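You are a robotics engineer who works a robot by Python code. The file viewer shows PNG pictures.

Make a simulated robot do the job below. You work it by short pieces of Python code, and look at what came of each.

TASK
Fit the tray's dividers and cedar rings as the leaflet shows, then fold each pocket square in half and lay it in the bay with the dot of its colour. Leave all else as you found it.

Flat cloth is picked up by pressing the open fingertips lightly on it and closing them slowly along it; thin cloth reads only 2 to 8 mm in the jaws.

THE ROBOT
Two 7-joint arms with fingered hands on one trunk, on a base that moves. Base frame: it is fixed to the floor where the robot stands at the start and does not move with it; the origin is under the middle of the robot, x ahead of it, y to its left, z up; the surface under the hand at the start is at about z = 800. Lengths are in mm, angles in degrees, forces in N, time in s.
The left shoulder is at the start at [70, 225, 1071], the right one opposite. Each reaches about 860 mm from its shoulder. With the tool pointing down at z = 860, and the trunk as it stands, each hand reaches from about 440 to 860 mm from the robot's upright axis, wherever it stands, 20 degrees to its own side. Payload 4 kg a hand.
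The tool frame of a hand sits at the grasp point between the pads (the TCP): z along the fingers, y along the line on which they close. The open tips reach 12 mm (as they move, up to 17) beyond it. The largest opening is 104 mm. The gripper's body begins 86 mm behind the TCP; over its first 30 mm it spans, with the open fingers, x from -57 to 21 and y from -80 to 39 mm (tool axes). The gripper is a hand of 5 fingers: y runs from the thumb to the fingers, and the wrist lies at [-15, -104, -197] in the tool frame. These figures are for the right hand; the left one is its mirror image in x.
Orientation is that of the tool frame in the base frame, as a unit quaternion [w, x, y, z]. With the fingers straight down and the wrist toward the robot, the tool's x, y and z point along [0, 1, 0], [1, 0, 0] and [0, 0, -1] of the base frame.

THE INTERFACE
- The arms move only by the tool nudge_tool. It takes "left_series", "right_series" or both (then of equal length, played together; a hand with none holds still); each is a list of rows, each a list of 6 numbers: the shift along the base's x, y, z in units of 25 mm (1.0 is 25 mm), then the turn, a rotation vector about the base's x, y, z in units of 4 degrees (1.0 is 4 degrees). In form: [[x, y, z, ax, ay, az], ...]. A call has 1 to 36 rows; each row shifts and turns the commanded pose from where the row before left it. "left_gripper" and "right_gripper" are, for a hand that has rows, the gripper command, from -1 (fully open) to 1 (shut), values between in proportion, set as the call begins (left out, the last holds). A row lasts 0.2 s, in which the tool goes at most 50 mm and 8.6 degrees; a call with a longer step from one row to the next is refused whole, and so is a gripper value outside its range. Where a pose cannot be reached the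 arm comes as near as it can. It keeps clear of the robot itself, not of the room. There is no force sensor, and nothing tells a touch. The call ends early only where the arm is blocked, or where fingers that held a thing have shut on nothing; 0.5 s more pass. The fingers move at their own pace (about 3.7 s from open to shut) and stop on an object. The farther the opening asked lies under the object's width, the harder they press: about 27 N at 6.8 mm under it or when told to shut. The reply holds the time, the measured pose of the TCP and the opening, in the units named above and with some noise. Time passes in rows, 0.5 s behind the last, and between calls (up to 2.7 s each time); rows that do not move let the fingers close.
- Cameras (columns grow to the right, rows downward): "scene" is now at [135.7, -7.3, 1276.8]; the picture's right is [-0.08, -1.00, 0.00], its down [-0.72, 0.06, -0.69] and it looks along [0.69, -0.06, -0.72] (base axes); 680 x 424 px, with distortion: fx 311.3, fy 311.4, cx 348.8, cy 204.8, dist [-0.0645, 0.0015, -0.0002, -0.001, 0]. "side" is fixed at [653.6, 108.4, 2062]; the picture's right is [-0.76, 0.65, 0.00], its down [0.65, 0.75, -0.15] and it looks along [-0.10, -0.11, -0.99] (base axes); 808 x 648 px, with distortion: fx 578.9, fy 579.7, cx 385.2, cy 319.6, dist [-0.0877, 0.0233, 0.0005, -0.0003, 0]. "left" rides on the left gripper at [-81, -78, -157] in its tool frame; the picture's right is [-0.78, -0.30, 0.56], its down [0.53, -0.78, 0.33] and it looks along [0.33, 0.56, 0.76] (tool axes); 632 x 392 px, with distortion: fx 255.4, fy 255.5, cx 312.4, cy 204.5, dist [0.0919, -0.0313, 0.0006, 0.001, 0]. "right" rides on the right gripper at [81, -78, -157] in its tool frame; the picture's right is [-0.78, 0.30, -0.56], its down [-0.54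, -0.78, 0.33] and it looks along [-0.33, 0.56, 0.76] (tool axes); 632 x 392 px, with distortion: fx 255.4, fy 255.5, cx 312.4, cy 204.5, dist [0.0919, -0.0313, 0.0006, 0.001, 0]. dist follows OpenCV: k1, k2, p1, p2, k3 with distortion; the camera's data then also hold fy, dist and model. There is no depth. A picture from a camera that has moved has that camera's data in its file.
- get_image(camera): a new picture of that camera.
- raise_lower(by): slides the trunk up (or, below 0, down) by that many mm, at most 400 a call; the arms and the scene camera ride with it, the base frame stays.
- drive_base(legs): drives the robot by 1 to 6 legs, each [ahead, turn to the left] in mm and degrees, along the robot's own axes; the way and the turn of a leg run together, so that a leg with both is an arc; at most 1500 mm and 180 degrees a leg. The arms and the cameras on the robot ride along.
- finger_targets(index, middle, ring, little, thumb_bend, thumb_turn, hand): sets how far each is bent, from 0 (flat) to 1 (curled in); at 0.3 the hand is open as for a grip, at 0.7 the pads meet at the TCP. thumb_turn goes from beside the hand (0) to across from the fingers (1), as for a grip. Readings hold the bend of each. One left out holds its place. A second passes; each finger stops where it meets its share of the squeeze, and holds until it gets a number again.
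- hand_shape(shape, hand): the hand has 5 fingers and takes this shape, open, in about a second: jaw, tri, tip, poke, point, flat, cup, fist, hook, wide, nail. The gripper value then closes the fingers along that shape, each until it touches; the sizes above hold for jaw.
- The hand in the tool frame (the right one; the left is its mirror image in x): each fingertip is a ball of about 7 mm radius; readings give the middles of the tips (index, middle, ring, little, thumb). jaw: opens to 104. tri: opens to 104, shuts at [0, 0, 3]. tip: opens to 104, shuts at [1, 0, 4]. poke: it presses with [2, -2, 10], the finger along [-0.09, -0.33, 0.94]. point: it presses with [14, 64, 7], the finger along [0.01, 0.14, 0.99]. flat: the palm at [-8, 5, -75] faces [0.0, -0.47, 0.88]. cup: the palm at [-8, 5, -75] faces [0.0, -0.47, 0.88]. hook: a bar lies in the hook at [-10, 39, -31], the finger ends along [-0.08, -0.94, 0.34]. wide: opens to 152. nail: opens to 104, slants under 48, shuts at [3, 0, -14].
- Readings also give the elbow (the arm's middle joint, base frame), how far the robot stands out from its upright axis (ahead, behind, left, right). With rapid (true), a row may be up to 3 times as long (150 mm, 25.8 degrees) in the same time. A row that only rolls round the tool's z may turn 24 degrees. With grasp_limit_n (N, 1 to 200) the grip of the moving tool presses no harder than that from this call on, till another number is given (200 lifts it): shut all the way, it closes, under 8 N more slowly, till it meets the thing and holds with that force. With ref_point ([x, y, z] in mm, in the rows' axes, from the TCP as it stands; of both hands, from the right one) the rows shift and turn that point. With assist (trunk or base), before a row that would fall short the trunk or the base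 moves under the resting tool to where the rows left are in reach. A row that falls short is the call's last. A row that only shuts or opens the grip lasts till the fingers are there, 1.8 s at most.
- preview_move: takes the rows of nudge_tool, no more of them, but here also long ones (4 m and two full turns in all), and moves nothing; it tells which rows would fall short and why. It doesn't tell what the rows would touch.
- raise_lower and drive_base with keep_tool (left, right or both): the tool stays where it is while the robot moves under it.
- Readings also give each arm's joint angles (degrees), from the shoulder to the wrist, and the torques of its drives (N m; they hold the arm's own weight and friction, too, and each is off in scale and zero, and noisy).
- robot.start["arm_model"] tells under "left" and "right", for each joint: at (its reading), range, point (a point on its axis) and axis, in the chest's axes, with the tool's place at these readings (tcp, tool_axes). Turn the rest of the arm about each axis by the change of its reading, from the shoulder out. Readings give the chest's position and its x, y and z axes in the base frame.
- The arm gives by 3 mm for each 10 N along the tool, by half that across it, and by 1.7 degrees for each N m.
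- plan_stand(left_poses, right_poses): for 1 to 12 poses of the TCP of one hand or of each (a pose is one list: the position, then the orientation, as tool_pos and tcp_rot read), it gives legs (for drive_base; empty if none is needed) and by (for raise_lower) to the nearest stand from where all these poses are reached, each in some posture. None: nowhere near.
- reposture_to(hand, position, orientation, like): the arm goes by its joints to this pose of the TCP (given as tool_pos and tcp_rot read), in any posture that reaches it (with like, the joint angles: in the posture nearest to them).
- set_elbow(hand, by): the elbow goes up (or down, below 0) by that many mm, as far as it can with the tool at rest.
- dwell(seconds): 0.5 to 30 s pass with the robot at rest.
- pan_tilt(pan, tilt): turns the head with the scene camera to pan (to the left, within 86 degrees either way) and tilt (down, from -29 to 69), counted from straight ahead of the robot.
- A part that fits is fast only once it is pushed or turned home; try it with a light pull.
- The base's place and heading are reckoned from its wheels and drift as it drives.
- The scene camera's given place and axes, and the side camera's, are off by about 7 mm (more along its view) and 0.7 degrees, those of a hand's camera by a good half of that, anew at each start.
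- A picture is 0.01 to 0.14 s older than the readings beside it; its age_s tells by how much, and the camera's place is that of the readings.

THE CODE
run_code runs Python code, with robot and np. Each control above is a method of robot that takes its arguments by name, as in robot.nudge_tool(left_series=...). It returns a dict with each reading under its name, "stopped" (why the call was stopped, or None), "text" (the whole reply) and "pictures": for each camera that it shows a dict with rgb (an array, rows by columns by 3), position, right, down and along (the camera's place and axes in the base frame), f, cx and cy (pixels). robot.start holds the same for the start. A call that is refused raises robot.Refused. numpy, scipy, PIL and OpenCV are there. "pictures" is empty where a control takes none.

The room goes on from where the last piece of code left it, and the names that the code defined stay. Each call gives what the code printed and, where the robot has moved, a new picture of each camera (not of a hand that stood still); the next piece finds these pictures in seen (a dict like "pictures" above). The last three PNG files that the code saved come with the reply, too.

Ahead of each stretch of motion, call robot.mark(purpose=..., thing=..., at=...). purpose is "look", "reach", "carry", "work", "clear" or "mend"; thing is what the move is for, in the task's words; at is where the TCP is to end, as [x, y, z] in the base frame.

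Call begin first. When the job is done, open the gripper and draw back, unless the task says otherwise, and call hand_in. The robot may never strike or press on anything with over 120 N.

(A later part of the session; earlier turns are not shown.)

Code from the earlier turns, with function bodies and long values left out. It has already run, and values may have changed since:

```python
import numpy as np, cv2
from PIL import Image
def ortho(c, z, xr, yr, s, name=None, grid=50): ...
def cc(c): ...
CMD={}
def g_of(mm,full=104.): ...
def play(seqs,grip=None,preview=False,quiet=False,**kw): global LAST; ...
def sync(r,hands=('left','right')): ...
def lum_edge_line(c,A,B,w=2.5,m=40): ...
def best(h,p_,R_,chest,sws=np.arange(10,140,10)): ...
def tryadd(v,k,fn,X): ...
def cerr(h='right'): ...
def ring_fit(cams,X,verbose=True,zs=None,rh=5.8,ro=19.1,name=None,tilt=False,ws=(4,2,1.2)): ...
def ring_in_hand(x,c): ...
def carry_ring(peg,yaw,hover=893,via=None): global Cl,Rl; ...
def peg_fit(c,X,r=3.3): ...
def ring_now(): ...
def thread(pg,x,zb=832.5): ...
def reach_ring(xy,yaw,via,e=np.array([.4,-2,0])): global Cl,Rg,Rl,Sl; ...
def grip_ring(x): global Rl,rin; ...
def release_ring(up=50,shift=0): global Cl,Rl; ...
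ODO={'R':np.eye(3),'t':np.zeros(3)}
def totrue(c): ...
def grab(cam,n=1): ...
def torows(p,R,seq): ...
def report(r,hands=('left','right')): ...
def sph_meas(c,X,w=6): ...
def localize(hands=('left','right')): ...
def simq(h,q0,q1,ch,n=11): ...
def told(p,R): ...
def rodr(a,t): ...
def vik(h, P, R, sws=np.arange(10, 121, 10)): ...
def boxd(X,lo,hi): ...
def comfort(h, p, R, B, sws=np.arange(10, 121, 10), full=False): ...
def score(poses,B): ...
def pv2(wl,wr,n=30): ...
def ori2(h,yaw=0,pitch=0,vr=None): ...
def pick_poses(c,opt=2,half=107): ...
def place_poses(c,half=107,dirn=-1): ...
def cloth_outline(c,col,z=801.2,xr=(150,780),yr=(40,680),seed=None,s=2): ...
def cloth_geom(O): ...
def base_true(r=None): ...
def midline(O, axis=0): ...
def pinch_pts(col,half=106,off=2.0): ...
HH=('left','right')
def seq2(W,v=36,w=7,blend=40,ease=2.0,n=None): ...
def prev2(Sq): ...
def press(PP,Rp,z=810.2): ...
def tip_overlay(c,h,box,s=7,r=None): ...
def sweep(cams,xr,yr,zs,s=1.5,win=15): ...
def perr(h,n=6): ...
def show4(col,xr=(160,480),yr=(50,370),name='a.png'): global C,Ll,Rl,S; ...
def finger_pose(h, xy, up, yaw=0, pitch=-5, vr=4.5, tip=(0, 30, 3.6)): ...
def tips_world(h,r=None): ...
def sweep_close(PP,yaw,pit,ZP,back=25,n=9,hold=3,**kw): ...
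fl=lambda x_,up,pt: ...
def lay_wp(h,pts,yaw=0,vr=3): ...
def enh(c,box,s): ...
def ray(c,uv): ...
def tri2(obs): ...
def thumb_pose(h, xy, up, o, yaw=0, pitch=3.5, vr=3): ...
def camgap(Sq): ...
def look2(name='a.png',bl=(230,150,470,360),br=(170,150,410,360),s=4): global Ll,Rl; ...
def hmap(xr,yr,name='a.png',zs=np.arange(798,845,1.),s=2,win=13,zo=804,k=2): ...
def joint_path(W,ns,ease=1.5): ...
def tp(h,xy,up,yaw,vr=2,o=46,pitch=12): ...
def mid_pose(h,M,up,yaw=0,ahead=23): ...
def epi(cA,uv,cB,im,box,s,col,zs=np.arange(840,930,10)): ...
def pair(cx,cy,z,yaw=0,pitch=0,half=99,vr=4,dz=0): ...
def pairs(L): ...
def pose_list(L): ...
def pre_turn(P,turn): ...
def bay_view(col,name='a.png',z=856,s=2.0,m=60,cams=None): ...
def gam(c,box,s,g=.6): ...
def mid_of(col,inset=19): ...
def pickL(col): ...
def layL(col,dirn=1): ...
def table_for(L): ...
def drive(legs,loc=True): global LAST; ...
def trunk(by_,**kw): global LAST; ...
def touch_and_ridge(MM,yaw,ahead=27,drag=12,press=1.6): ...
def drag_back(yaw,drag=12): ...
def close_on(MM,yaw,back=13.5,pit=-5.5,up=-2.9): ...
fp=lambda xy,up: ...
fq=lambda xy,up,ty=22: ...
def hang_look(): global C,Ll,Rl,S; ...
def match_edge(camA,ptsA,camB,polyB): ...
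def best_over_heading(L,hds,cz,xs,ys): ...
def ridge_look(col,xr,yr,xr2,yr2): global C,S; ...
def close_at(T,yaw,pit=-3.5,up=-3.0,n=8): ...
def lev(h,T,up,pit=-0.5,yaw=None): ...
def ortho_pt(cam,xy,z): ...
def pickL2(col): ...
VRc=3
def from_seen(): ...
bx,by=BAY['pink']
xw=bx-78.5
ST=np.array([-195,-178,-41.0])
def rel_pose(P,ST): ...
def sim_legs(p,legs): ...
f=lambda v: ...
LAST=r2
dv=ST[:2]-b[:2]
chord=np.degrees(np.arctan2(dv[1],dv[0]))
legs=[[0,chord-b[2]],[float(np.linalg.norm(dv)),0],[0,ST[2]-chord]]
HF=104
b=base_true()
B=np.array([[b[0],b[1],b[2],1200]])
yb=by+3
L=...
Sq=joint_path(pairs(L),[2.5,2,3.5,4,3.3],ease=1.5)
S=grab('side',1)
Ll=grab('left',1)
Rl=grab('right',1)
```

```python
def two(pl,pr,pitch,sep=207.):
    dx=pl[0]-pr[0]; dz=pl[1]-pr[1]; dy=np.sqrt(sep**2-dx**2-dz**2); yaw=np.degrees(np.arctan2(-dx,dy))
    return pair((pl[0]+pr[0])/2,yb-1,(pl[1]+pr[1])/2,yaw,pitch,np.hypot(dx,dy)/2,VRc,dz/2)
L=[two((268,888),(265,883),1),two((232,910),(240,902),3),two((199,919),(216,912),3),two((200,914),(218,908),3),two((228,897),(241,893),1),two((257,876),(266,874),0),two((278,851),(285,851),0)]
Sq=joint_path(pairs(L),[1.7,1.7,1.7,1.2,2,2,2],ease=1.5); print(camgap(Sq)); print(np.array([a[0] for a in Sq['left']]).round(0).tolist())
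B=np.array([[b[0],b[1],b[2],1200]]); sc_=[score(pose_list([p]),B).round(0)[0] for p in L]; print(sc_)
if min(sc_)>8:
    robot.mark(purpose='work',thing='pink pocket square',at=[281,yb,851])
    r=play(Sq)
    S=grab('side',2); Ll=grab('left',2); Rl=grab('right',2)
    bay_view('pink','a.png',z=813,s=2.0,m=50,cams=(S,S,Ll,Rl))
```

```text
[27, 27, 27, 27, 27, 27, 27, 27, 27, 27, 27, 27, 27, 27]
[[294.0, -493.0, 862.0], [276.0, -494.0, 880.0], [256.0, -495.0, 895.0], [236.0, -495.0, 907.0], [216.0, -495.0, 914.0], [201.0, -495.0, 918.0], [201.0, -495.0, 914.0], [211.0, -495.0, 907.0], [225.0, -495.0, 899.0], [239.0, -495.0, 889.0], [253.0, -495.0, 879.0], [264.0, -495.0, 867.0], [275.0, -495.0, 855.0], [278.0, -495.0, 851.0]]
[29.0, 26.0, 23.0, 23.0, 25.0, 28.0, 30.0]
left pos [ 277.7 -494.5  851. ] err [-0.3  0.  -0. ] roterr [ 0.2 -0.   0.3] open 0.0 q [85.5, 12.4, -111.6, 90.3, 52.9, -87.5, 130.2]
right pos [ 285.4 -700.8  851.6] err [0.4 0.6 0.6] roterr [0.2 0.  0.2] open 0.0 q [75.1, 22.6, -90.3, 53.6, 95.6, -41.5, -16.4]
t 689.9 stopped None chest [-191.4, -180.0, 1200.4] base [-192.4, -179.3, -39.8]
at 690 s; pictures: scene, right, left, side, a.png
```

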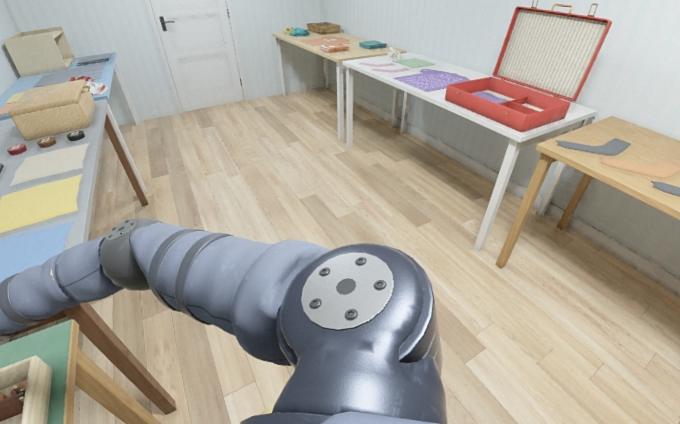

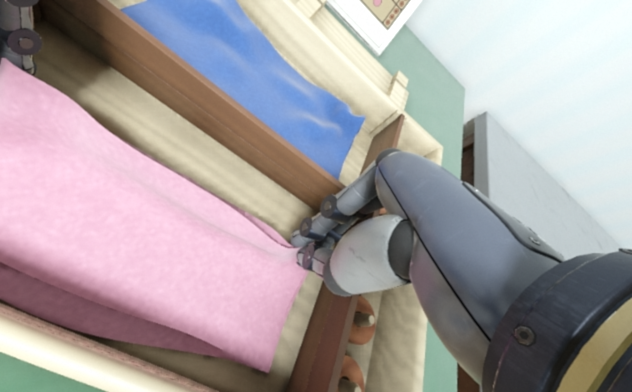

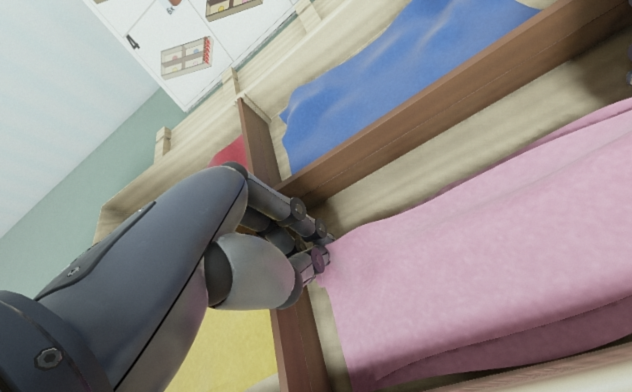

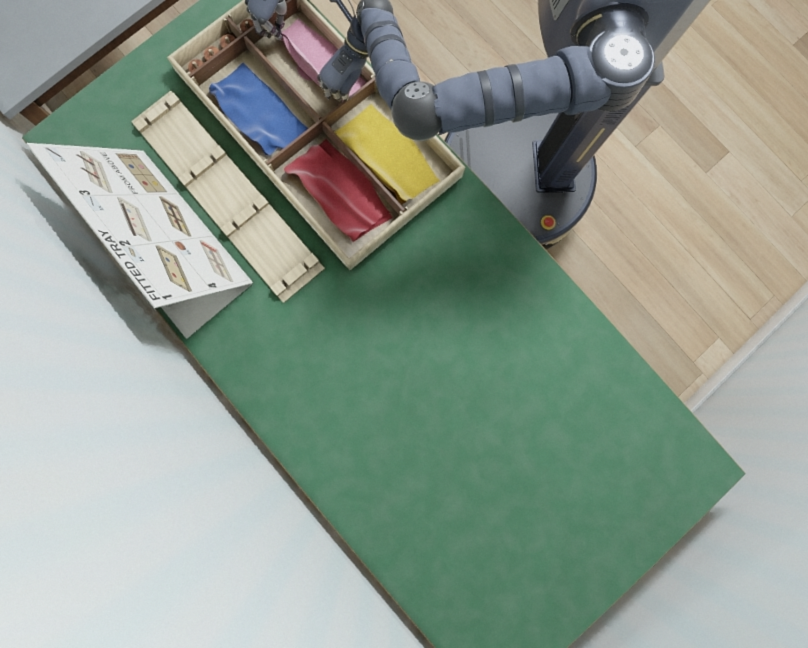

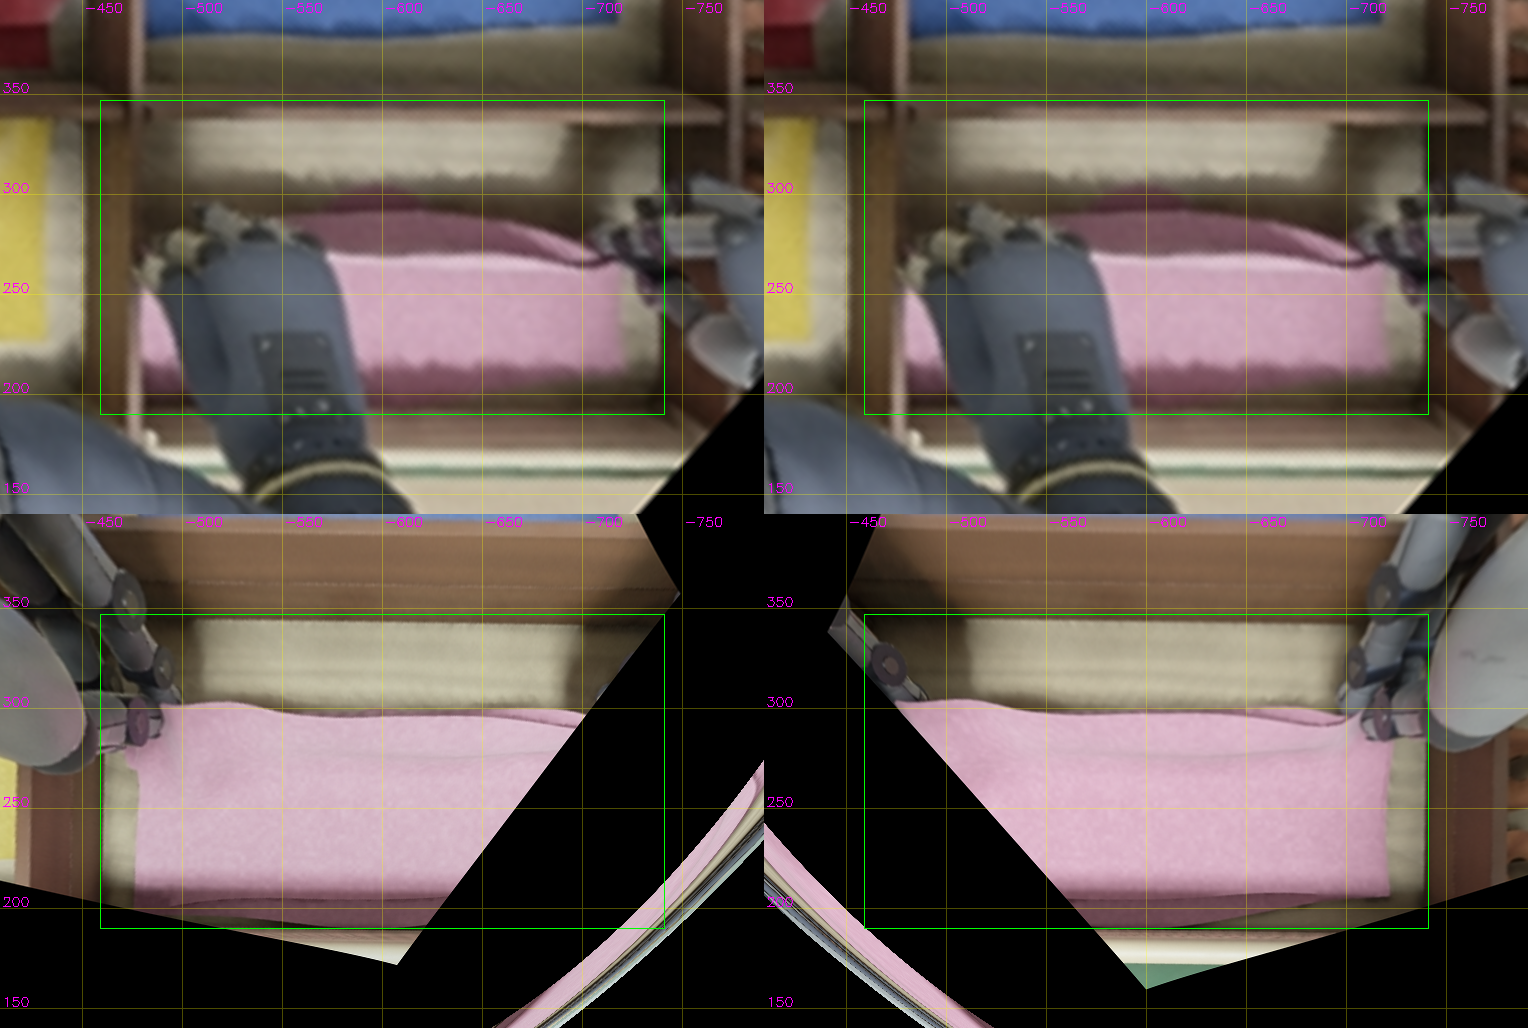

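```python
robot.mark(purpose='clear',thing='pink pocket square',at=[285,yb,925])
L=[two((281,848),(289,848),0),two((285,850),(293,850),0),two((288,868),(295,868),0),pair(285,yb,925,0,3,106,VRc)]
Sq=joint_path(pairs(L),[2,3,3,3],ease=1.5)
r=play(Sq,{h:g_of(30) for h in HH})
S=grab('side',4); Ll=grab('left',4); Rl=grab('right',4)
bay_view('pink','a.png',z=813,s=2.0,m=50,cams=(S,S,Ll,Rl))
```

```text
left pos [ 284.6 -490.6  924.7] err [-0.4  0.4 -0.3] roterr [-0.   0.2  0.2] open 29.4 q [93.4, 15.1, -109.1, 96.9, 56.5, -92.1, 127.4]
right pos [ 285.8 -702.9  925.9] err [0.8 0.1 0.9] roterr [-0.1  0.1  0.2] open 32.2 q [82.4, 27.6, -92.0, 63.4, 93.7, -42.6, -6.8]
t 693.0 stopped None chest [-191.4, -180.2, 1201.1] base [-192.4, -179.3, -39.8]
at 693 s; pictures: scene, right, left, side, a.png
```

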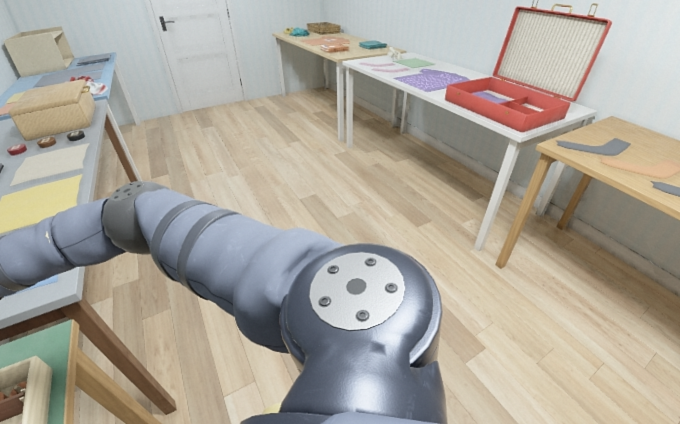

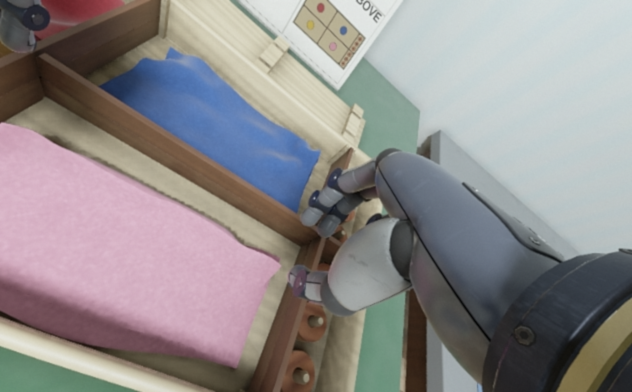

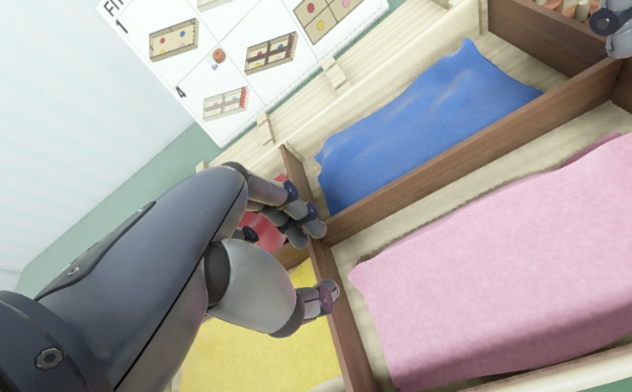

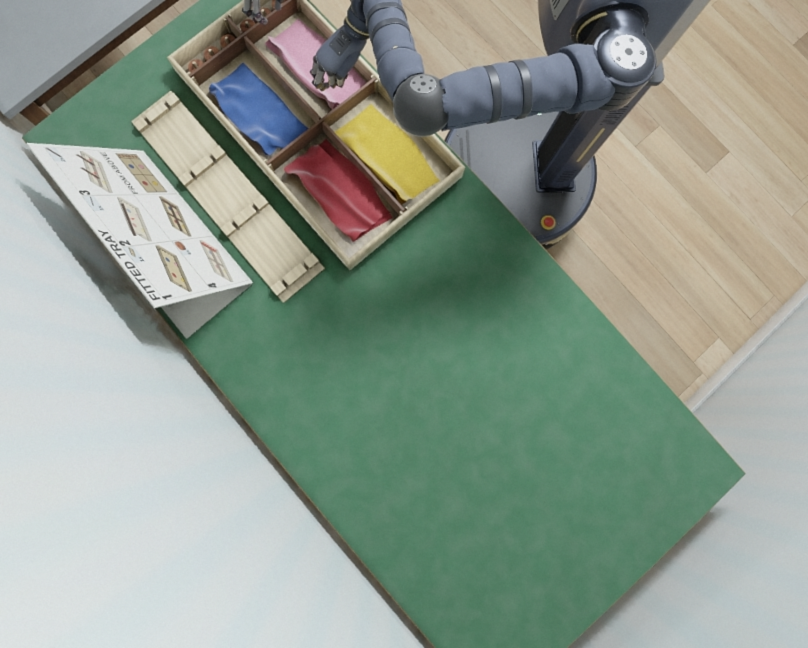

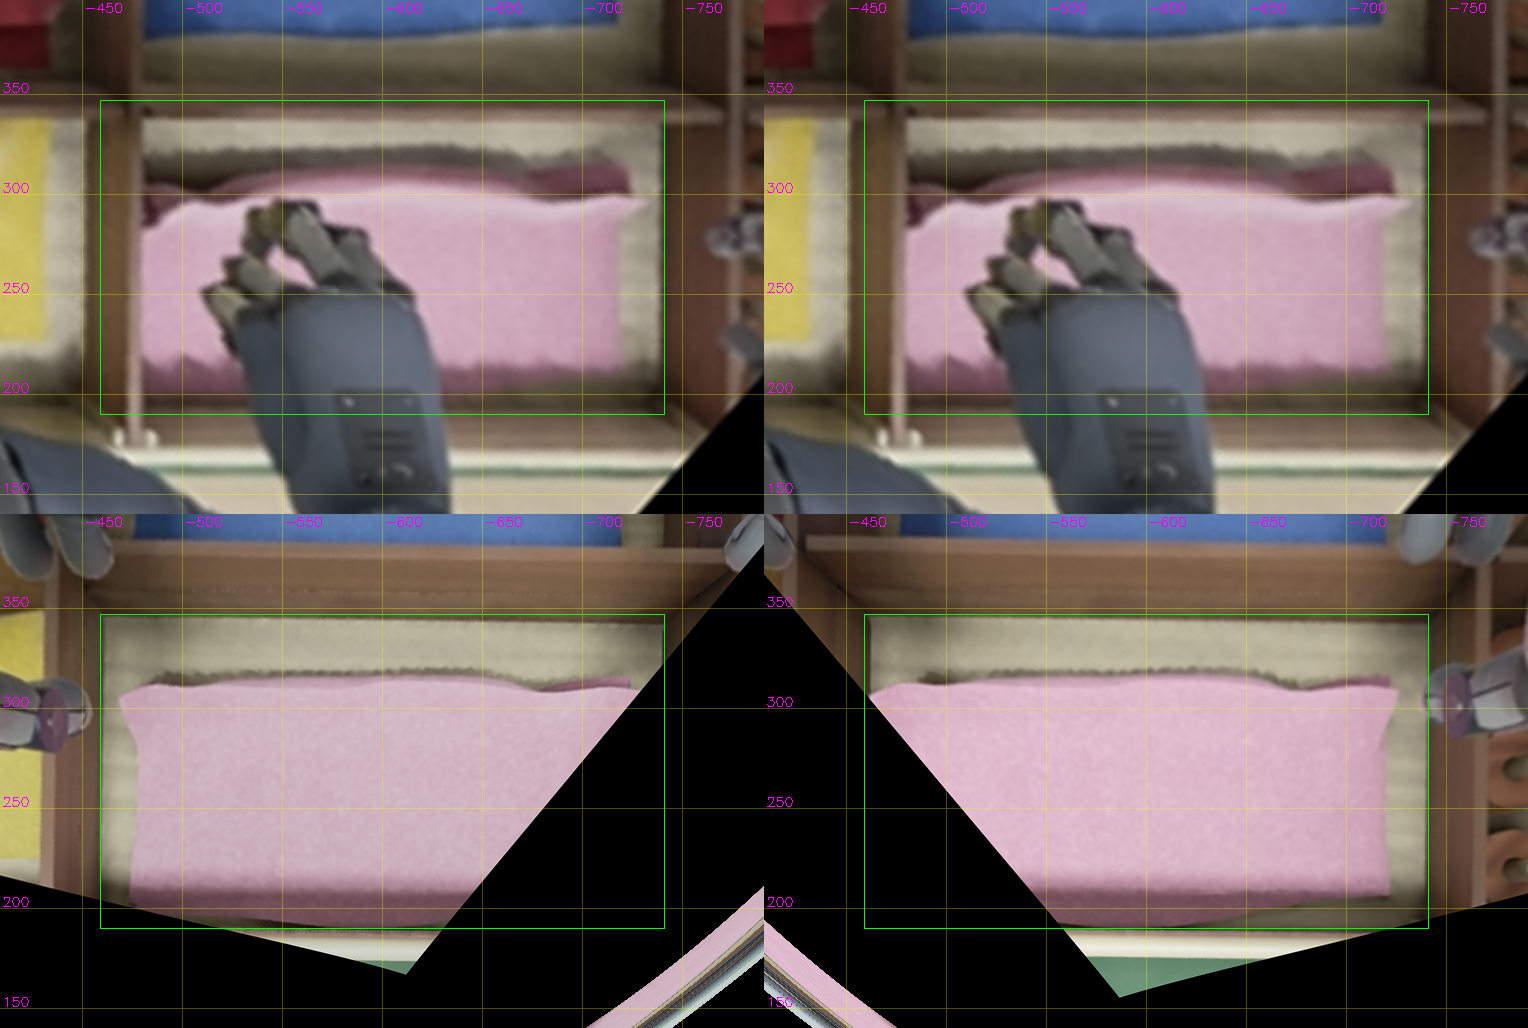

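```python
b=base_true()
def relp(a,l,z): 
    t=np.radians(b[2]); return np.array([b[0]+a*np.cos(t)-l*np.sin(t),b[1]+a*np.sin(t)+l*np.cos(t),z])
B=np.array([[b[0],b[1],b[2],1200]])
W={'left':[(CMD['left'][0]+[-15,25,60],ori2('left',-5,6,3)),(relp(380,290,1010),ori2('left',b[2],15,0))],
   'right':[(CMD['right'][0]+[-25,0,60],ori2('right',-5,6,3)),(relp(420,-250,1010),ori2('right',b[2],15,0))]}
for h in HH: print(h,W[h][1][0].round(0),[comfort(h,*w,B).round(0) for w in W[h]])
Sq=seq2(W,v=38,w=6,blend=40,ease=2.5); pv=prev2(Sq); print(camgap(Sq),pv)
if 'every row' in pv[1] and min(camgap(Sq))>12:
    robot.mark(purpose='clear',thing='pink pocket square',at=W['right'][1][0].round().tolist())
    r=play(Sq,{h:-1 for h in HH})
    robot.mark(purpose='look',thing='the tray',at=W['right'][1][0].round().tolist())
    LAST=robot.pan_tilt(pan=8,tilt=48)
```

```text
left [ 293. -196. 1010.] [array([28.]), array([-6.])]
right [ -24. -635. 1010.] [array([58.]), array([-6.])]
[34, 42, 57, 81, 115, 151, 189, 228, 269, 311, 336, 345] (12, 'left hand would fall short: row 8, 9, 10, 11, 12 (row 8: joint 4 at its end (1 is at the shoulder); short by 14.0 mm and 2.0 degrees; the last pose is in reach with the trunk moved by 150.0 mm; with assist the robot looks for a place from which the rows are in reach)')
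at 693 s; pictures: scene, side
```

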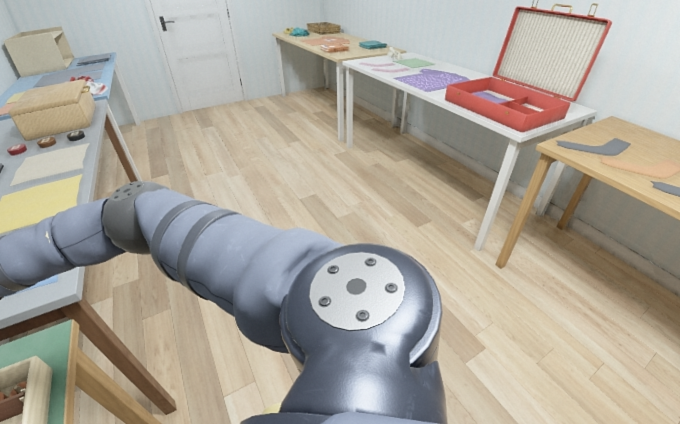

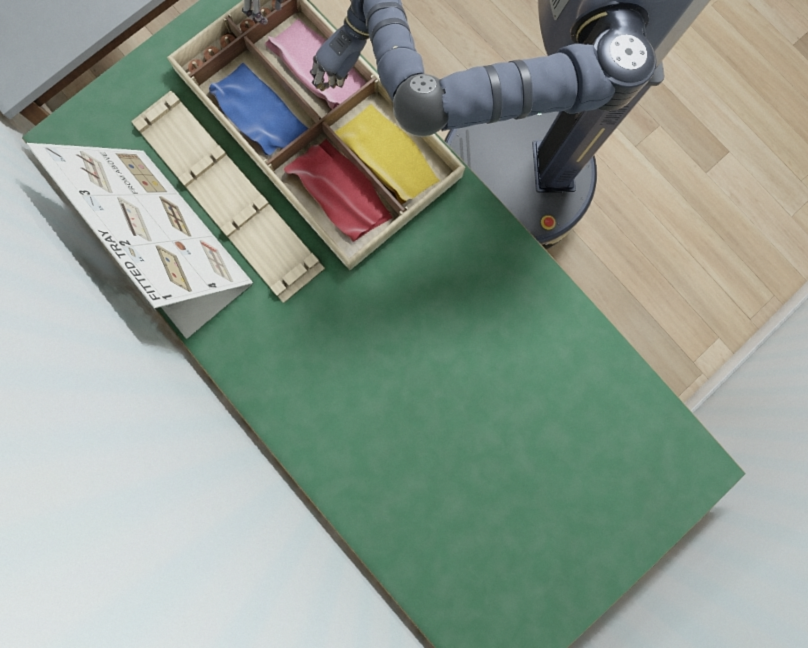

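```python
W={'left':[(relp(520,120,985),ori2('left',-12,6,2)),(relp(440,390,985),ori2('left',b[2]+15,8,0))],
   'right':[(CMD['right'][0]+[-35,0,55],ori2('right',-5,6,3)),(relp(520,-250,985),ori2('right',b[2]+5,8,0))]}
for h in HH: print(h,W[h][1][0].round(0),[comfort(h,*w,B).round(0) for w in W[h]])
W['left']=[(CMD['left'][0]+[-5,15,45],ori2('left',-3,4,3))]+W['left']
Sq=seq2(W,v=38,w=6,blend=40,ease=2.5); pv=prev2(Sq); print(camgap(Sq),pv)
if 'every row' in pv[1] and min(camgap(Sq))>12:
    robot.mark(purpose='clear',thing='pink pocket square',at=W['right'][-1][0].round().tolist())
    r=play(Sq,{h:-1 for h in HH})
    robot.mark(purpose='look',thing='the tray',at=W['right'][-1][0].round().tolist())
    LAST=robot.pan_tilt(pan=8,tilt=48)
```

```text
left [ 403. -158.  985.] [array([25.]), array([9.])]
right [  53. -699.  985.] [array([60.]), array([18.])]
[34, 43, 70, 110, 147, 185, 226, 267, 310, 353, 396, 423, 432] (13, 'every row is in reach')
left pos [ 402.5 -157.2  985.4] err [-0.3  0.5  0.4] roterr [-0.1  0.3 -0.1] open 96.1 q [112.6, 96.0, -119.1, 135.0, 43.9, -63.5, 65.6]
right pos [  52.9 -698.2  985.9] err [0.2 1.1 0.9] roterr [ 0.2  0.1 -0. ] open 101.9 q [90.1, 68.7, -97.0, 126.1, 45.9, -60.3, 65.5]
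t 696.0 stopped None chest [-191.6, -179.7, 1201.0] base [-192.4, -179.3, -39.8]
at 699 s; pictures: scene, right, left, side
```

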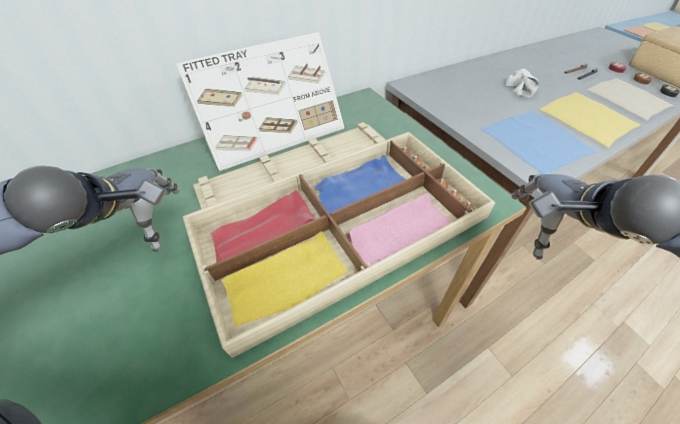

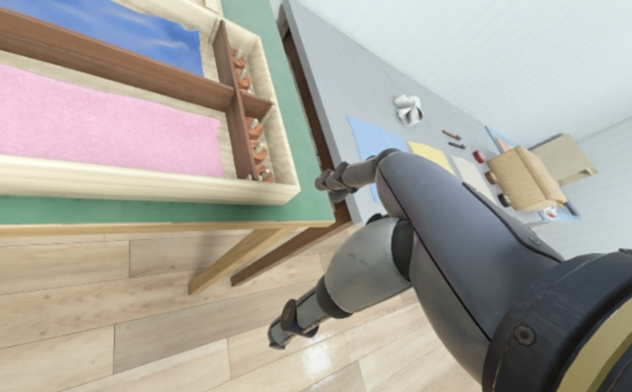

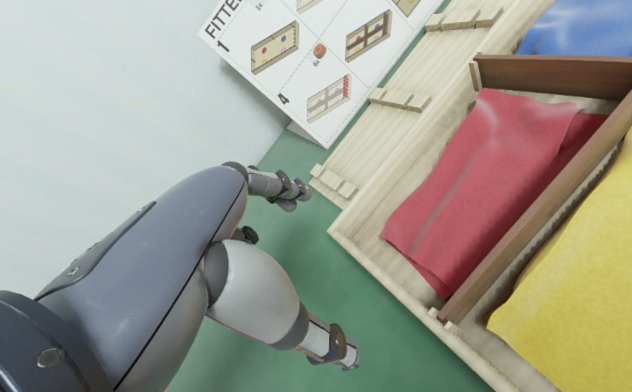

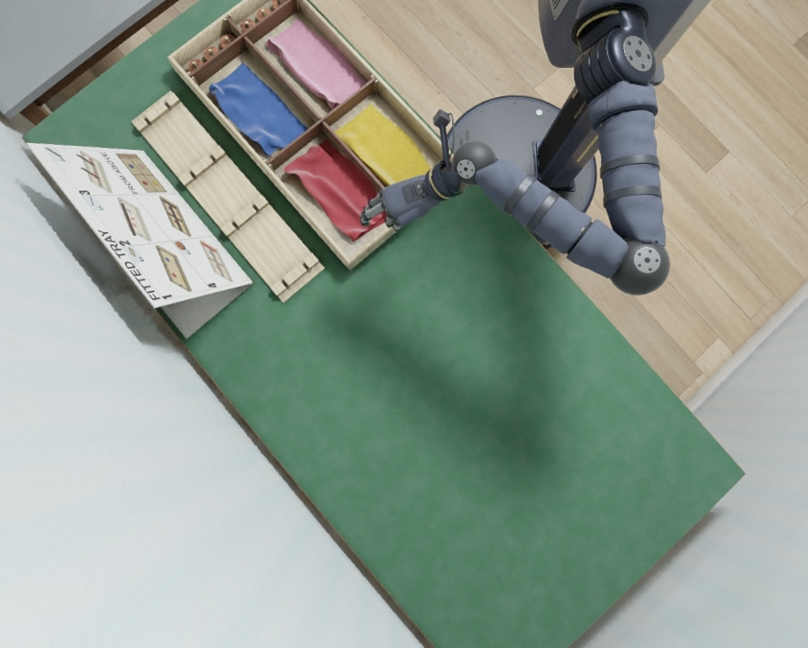

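```python
S=grab('side',12); C=grab('scene',12); Ll=grab('left',10); Rl=grab('right',10)
Image.fromarray(np.vstack([ortho(cc(S),812,(160,540),(-850,-140),2.2),ortho(cc(C),812,(160,540),(-850,-140),2.2)])).save('a.png')
Image.fromarray(np.hstack([gam(Ll,(360,30,632,340),3,.8)[:900],gam(Rl,(180,10,330,210),4.5,.8)[:900]]) if False else gam(Ll,(360,30,632,340),4,.8)).save('b.png')
Image.fromarray(np.hstack([gam(Rl,(180,10,330,210),5,.8),np.pad(gam(S,(160,0,310,100),5,.8),((0,500),(0,0),(0,0)))])).save('c.png')
```

```text
at 724 s; pictures: a.png, b.png, c.png
```

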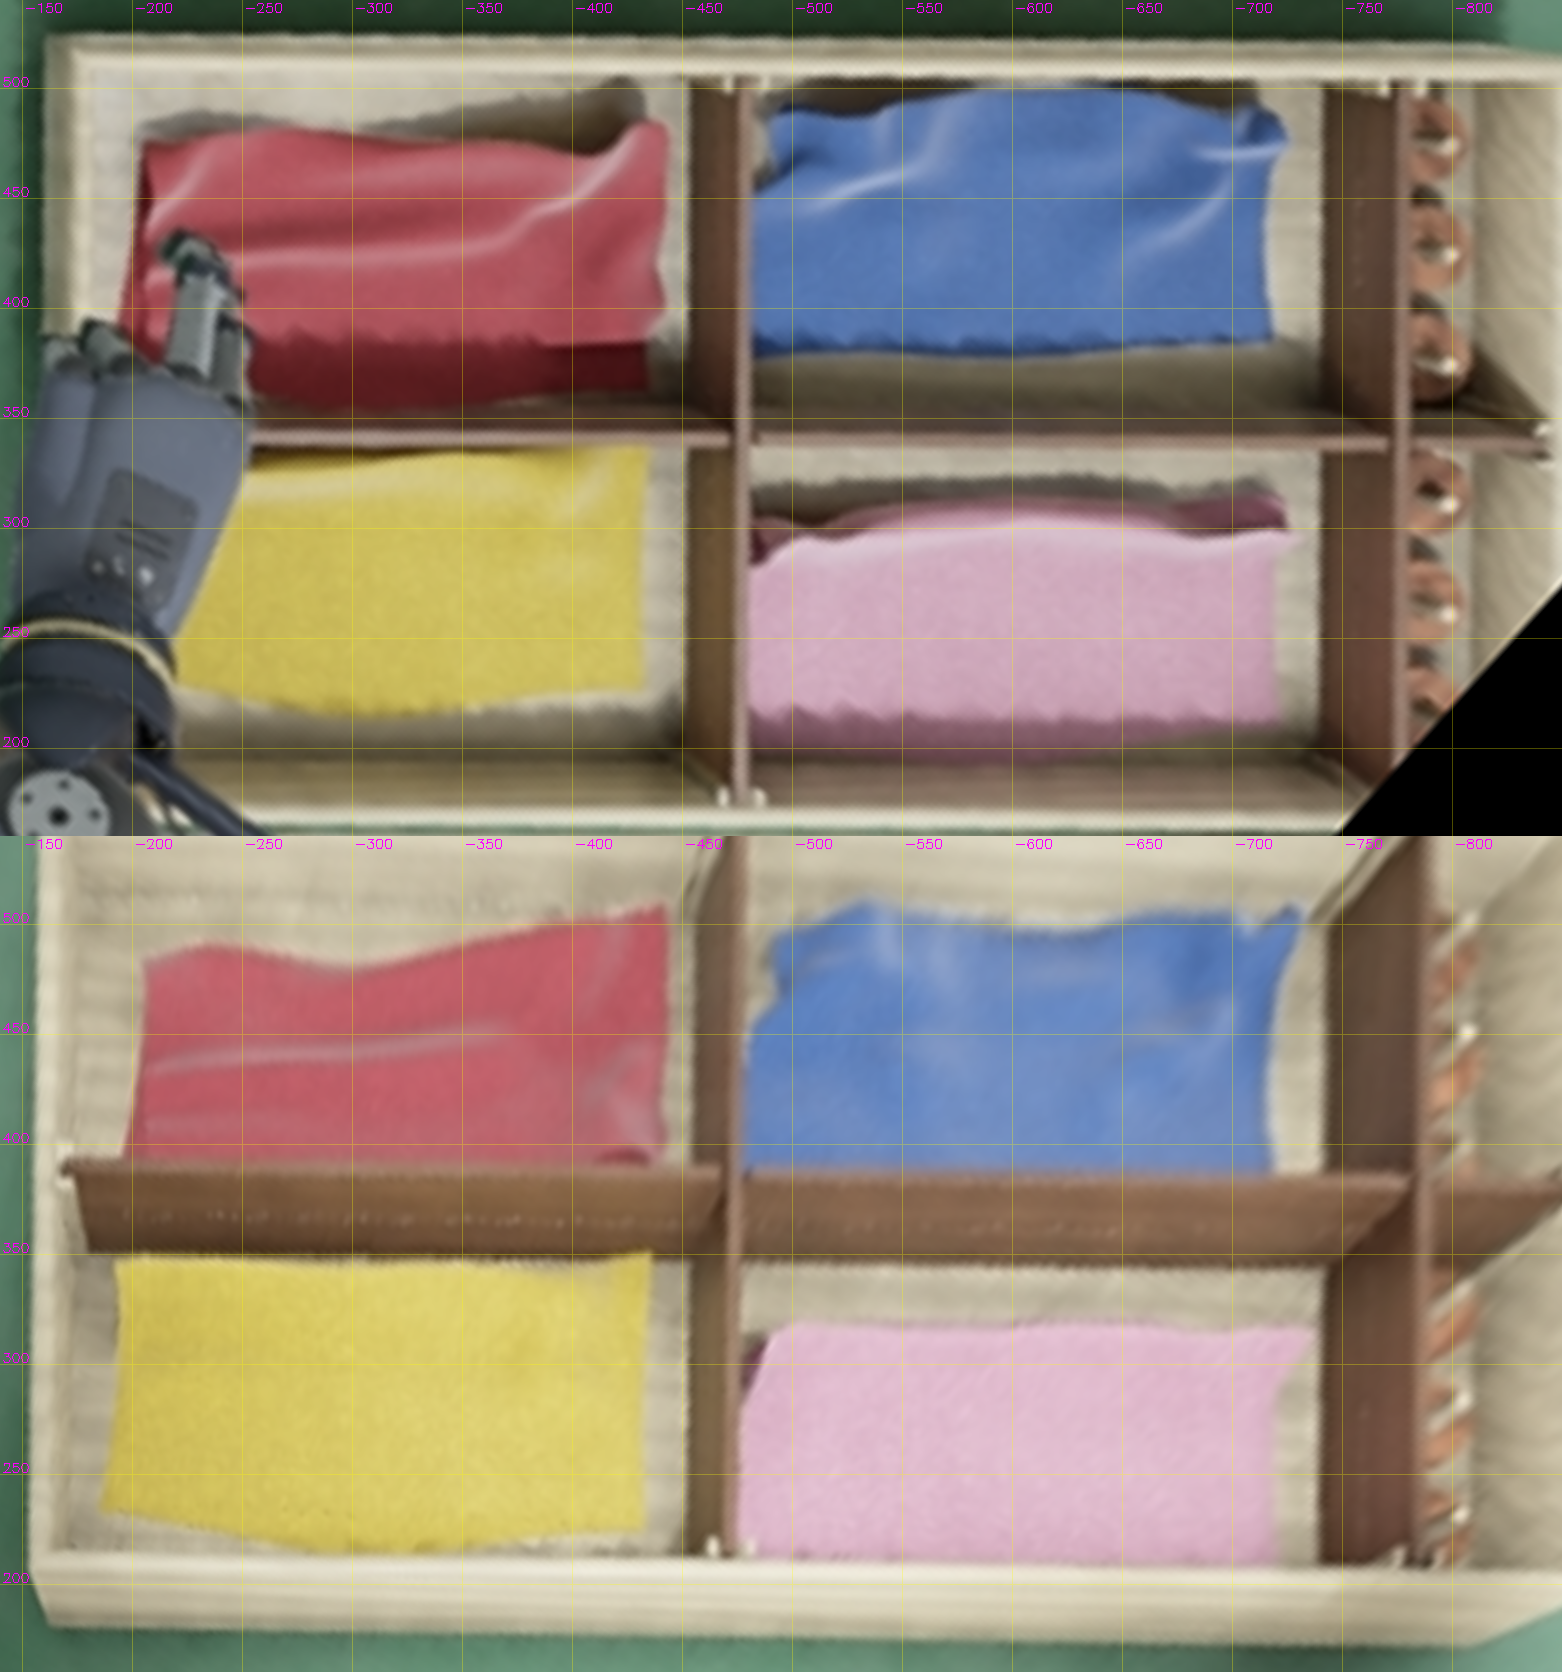

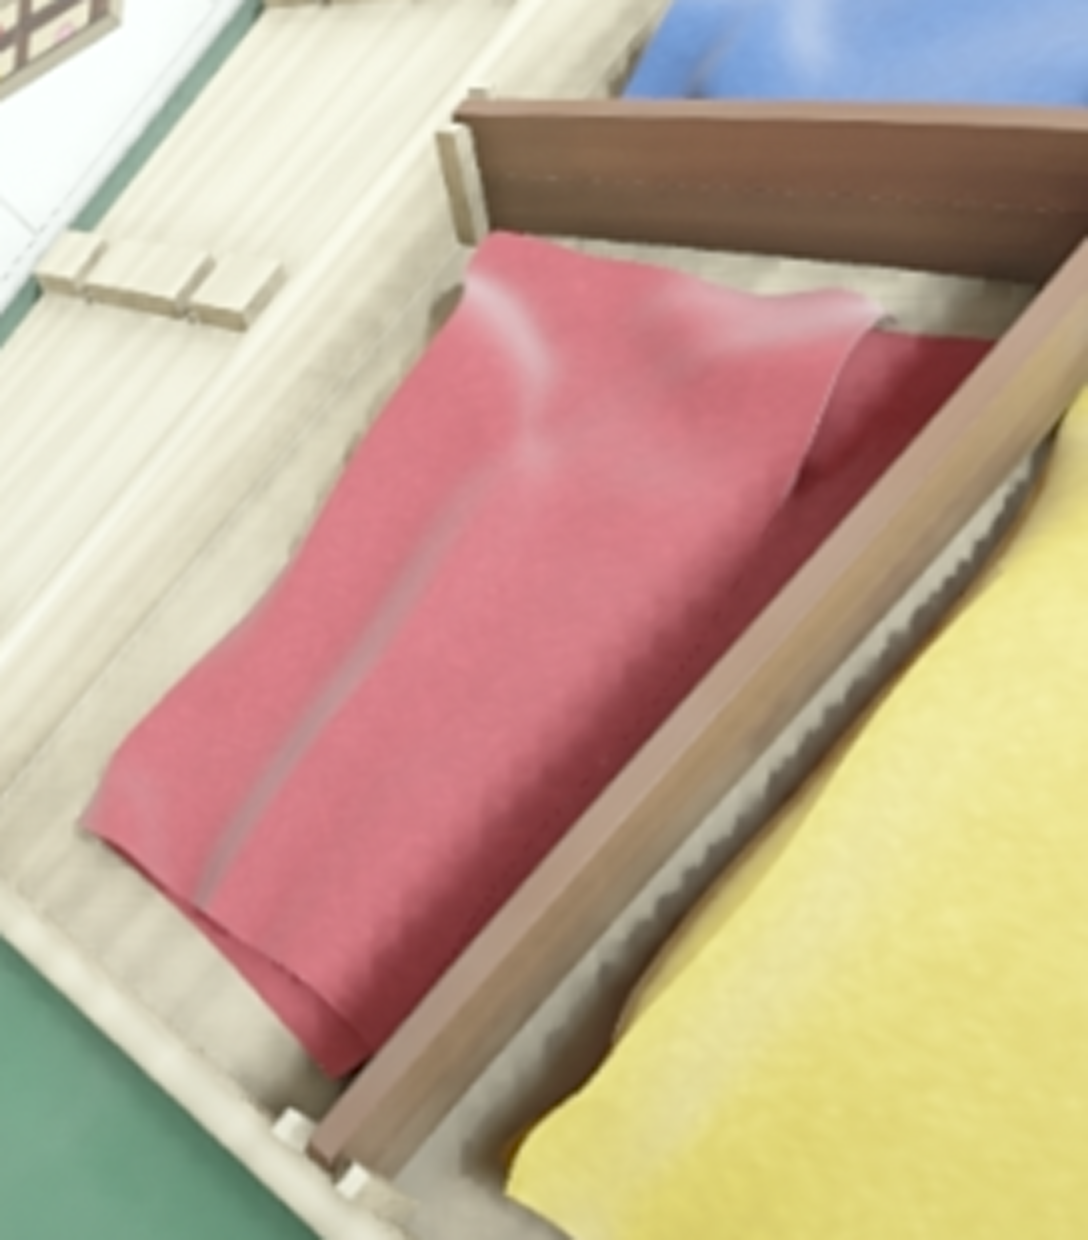

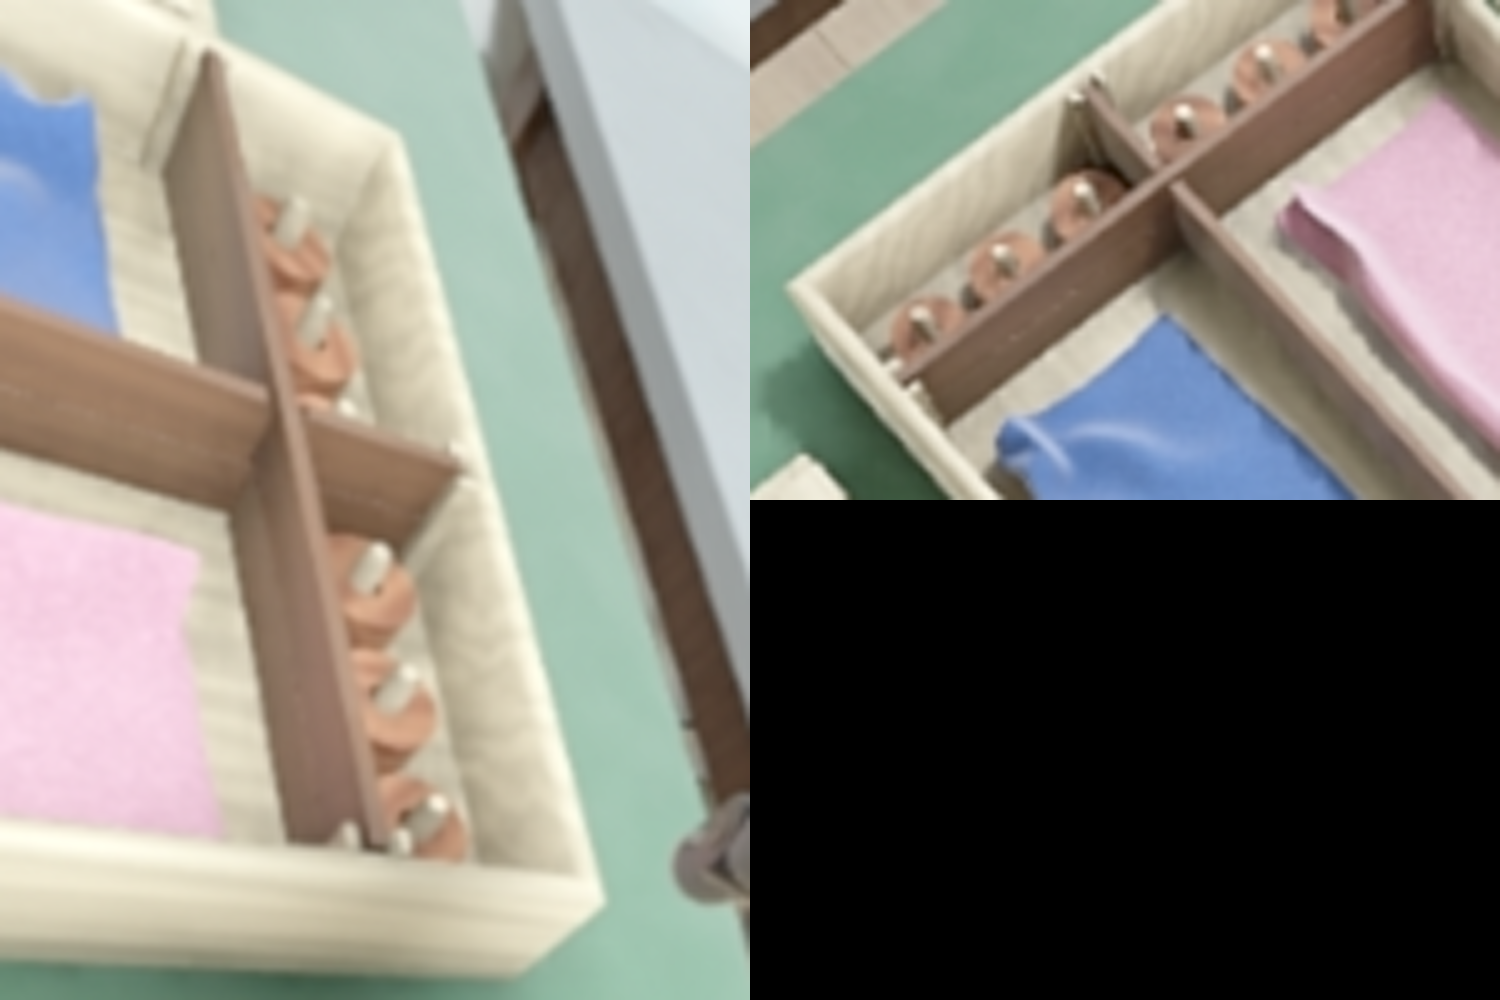

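```python
print('top right',tri2([(Ll,(582.5,109.5)),(S,ortho_pt(S,(389,-442),812))]))
print('top right2',tri2([(Ll,(582.5,109.5)),(S,ortho_pt(S,(383,-433),812))]))
print('fold right',tri2([(Ll,(360+490/4,30+233/4)),(S,ortho_pt(S,(483,-443),812)),(C,ortho_pt(C,(508,-442),812))]))
print('fold left',tri2([(Ll,(360+80/4,30+828/4)),(S,ortho_pt(S,(476,-205),812)),(C,ortho_pt(C,(482,-205),812))]))
Image.fromarray(np.hstack([ortho(cc(c),812,(340,520),(-460,-330),5) for c in (S,Ll,C)])).save('a.png')
```

```text
top right (array([ 389.3, -441.7,  808.4]), [1.9, 1.9])
top right2 (array([ 385.3, -428.4,  822.8]), [0.1, 0.1])
fold right (array([ 485.9, -434.3,  833.8]), [0.2, 0.8, 0.8])
fold left (array([ 476.7, -204.6,  816.4]), [0.7, 0.7, 1.2])
at 724 s; pictures: a.png
```

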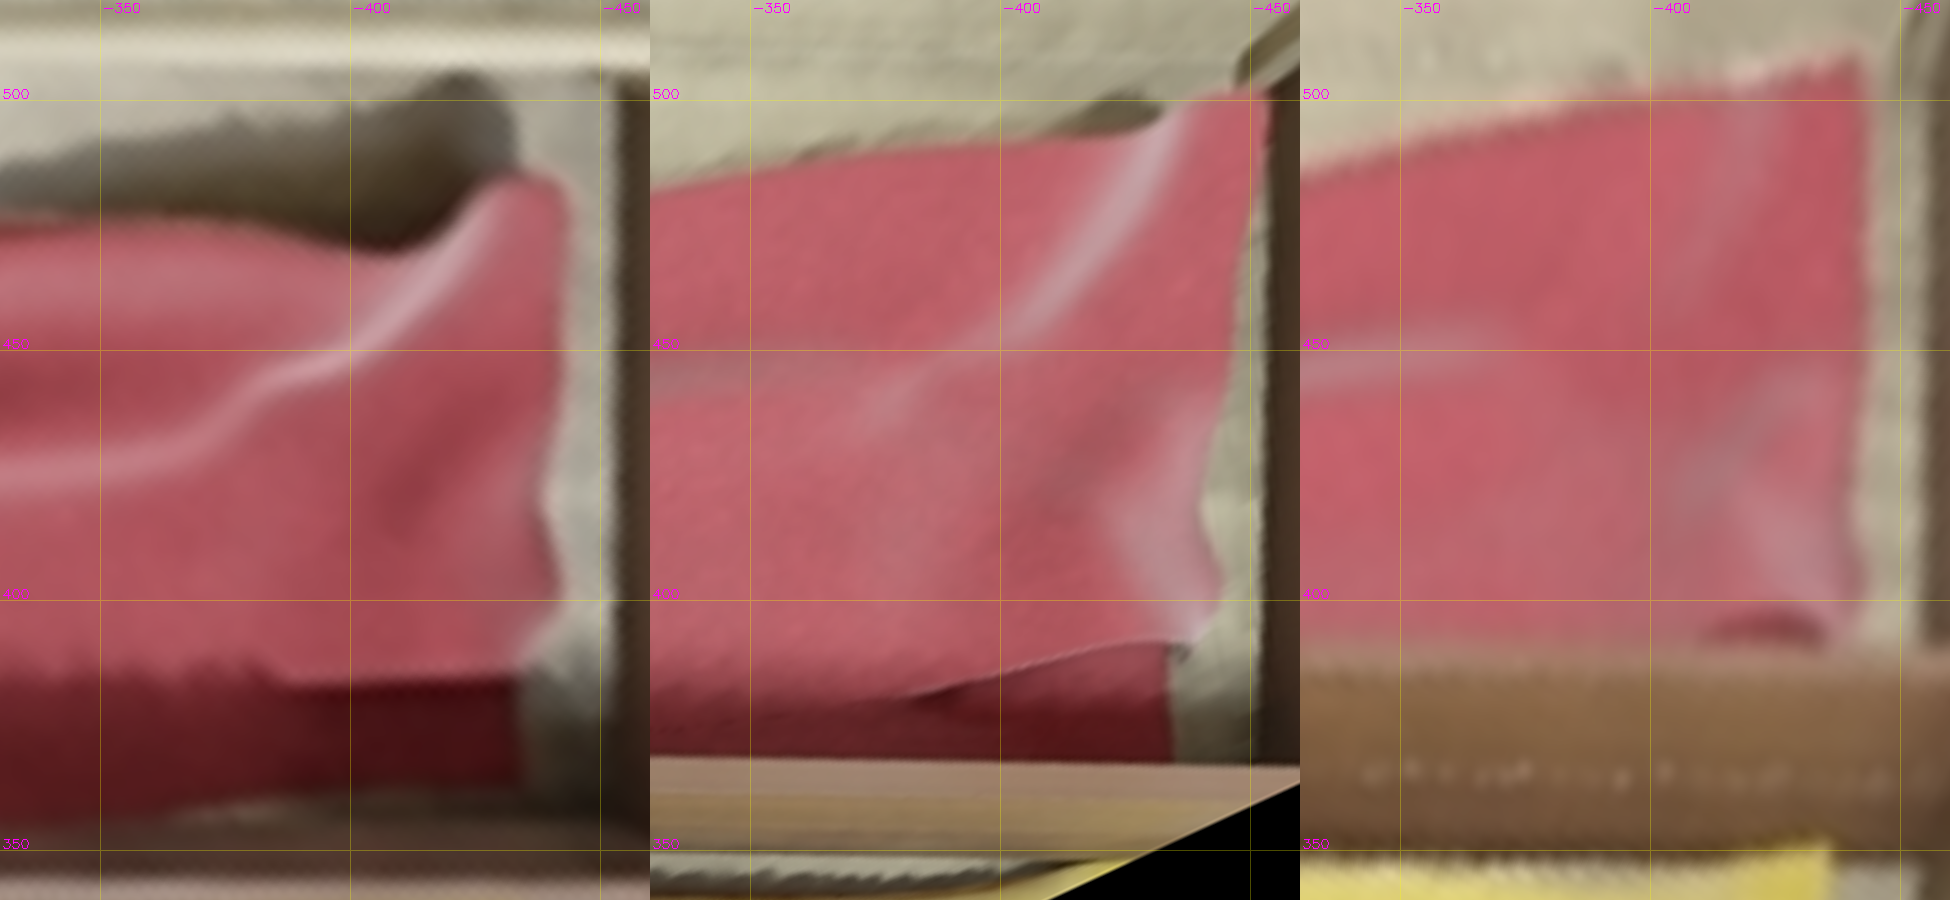

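```python
A0=seen['side']['rgb'].astype(np.float32); A1=grab('side',1)['rgb'].astype(np.float32)
g=lambda a:cv2.GaussianBlur(a,(0,0),1.2)
A1*=A0.mean((0,1))/A1.mean((0,1))
D=np.abs(g(A0)-g(A1)).max(2); print('largest change over the tray',D[0:280,160:470].max().round(1),'noise level',np.percentile(D[300:600,250:600],99.9).round(1))
s0=robot.start['pictures']['side']['rgb']
Image.fromarray(np.hstack([s0,A1.clip(0,255).astype(np.uint8)])).save('a.png')
```

```text
largest change over the tray 5.1 noise level 2.0
at 726 s; pictures: a.png
```

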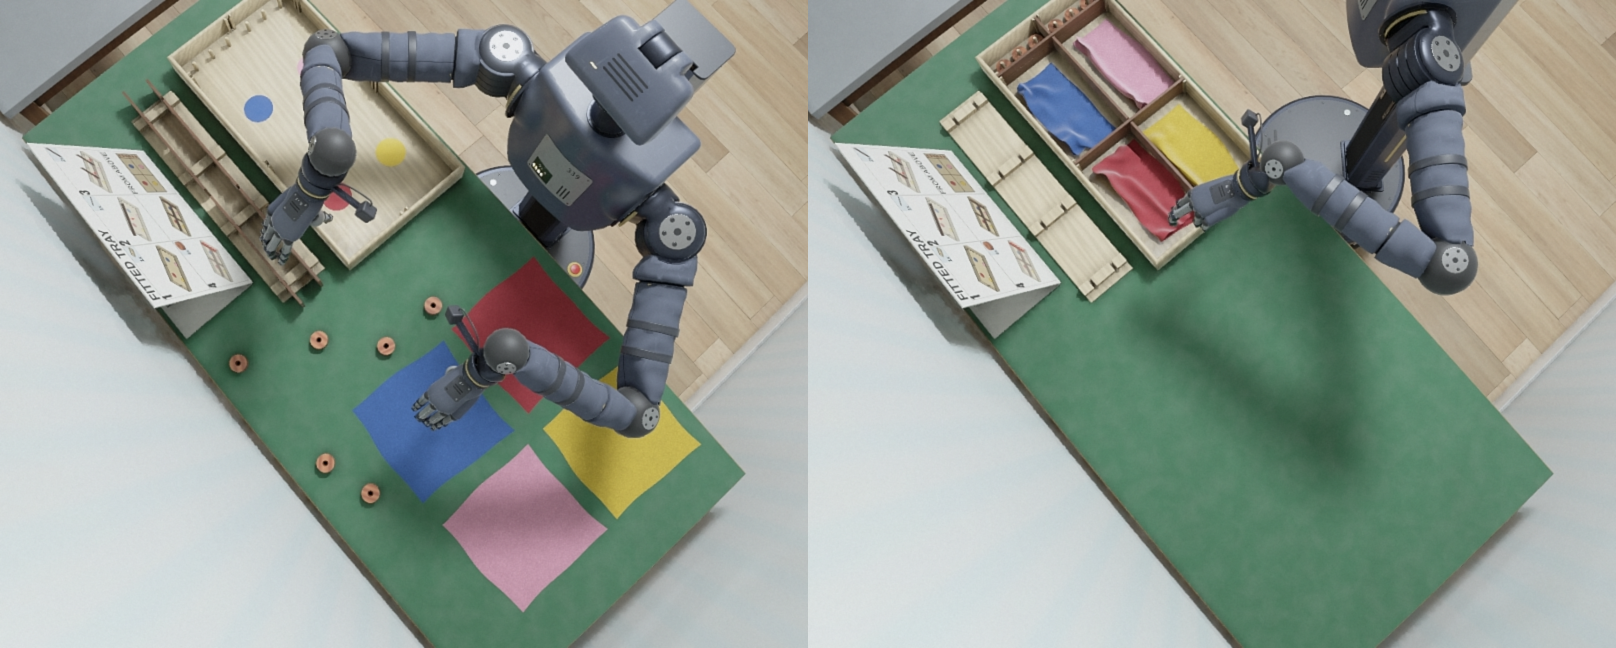

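Request:
hand_in()

```text
Handed in.
```

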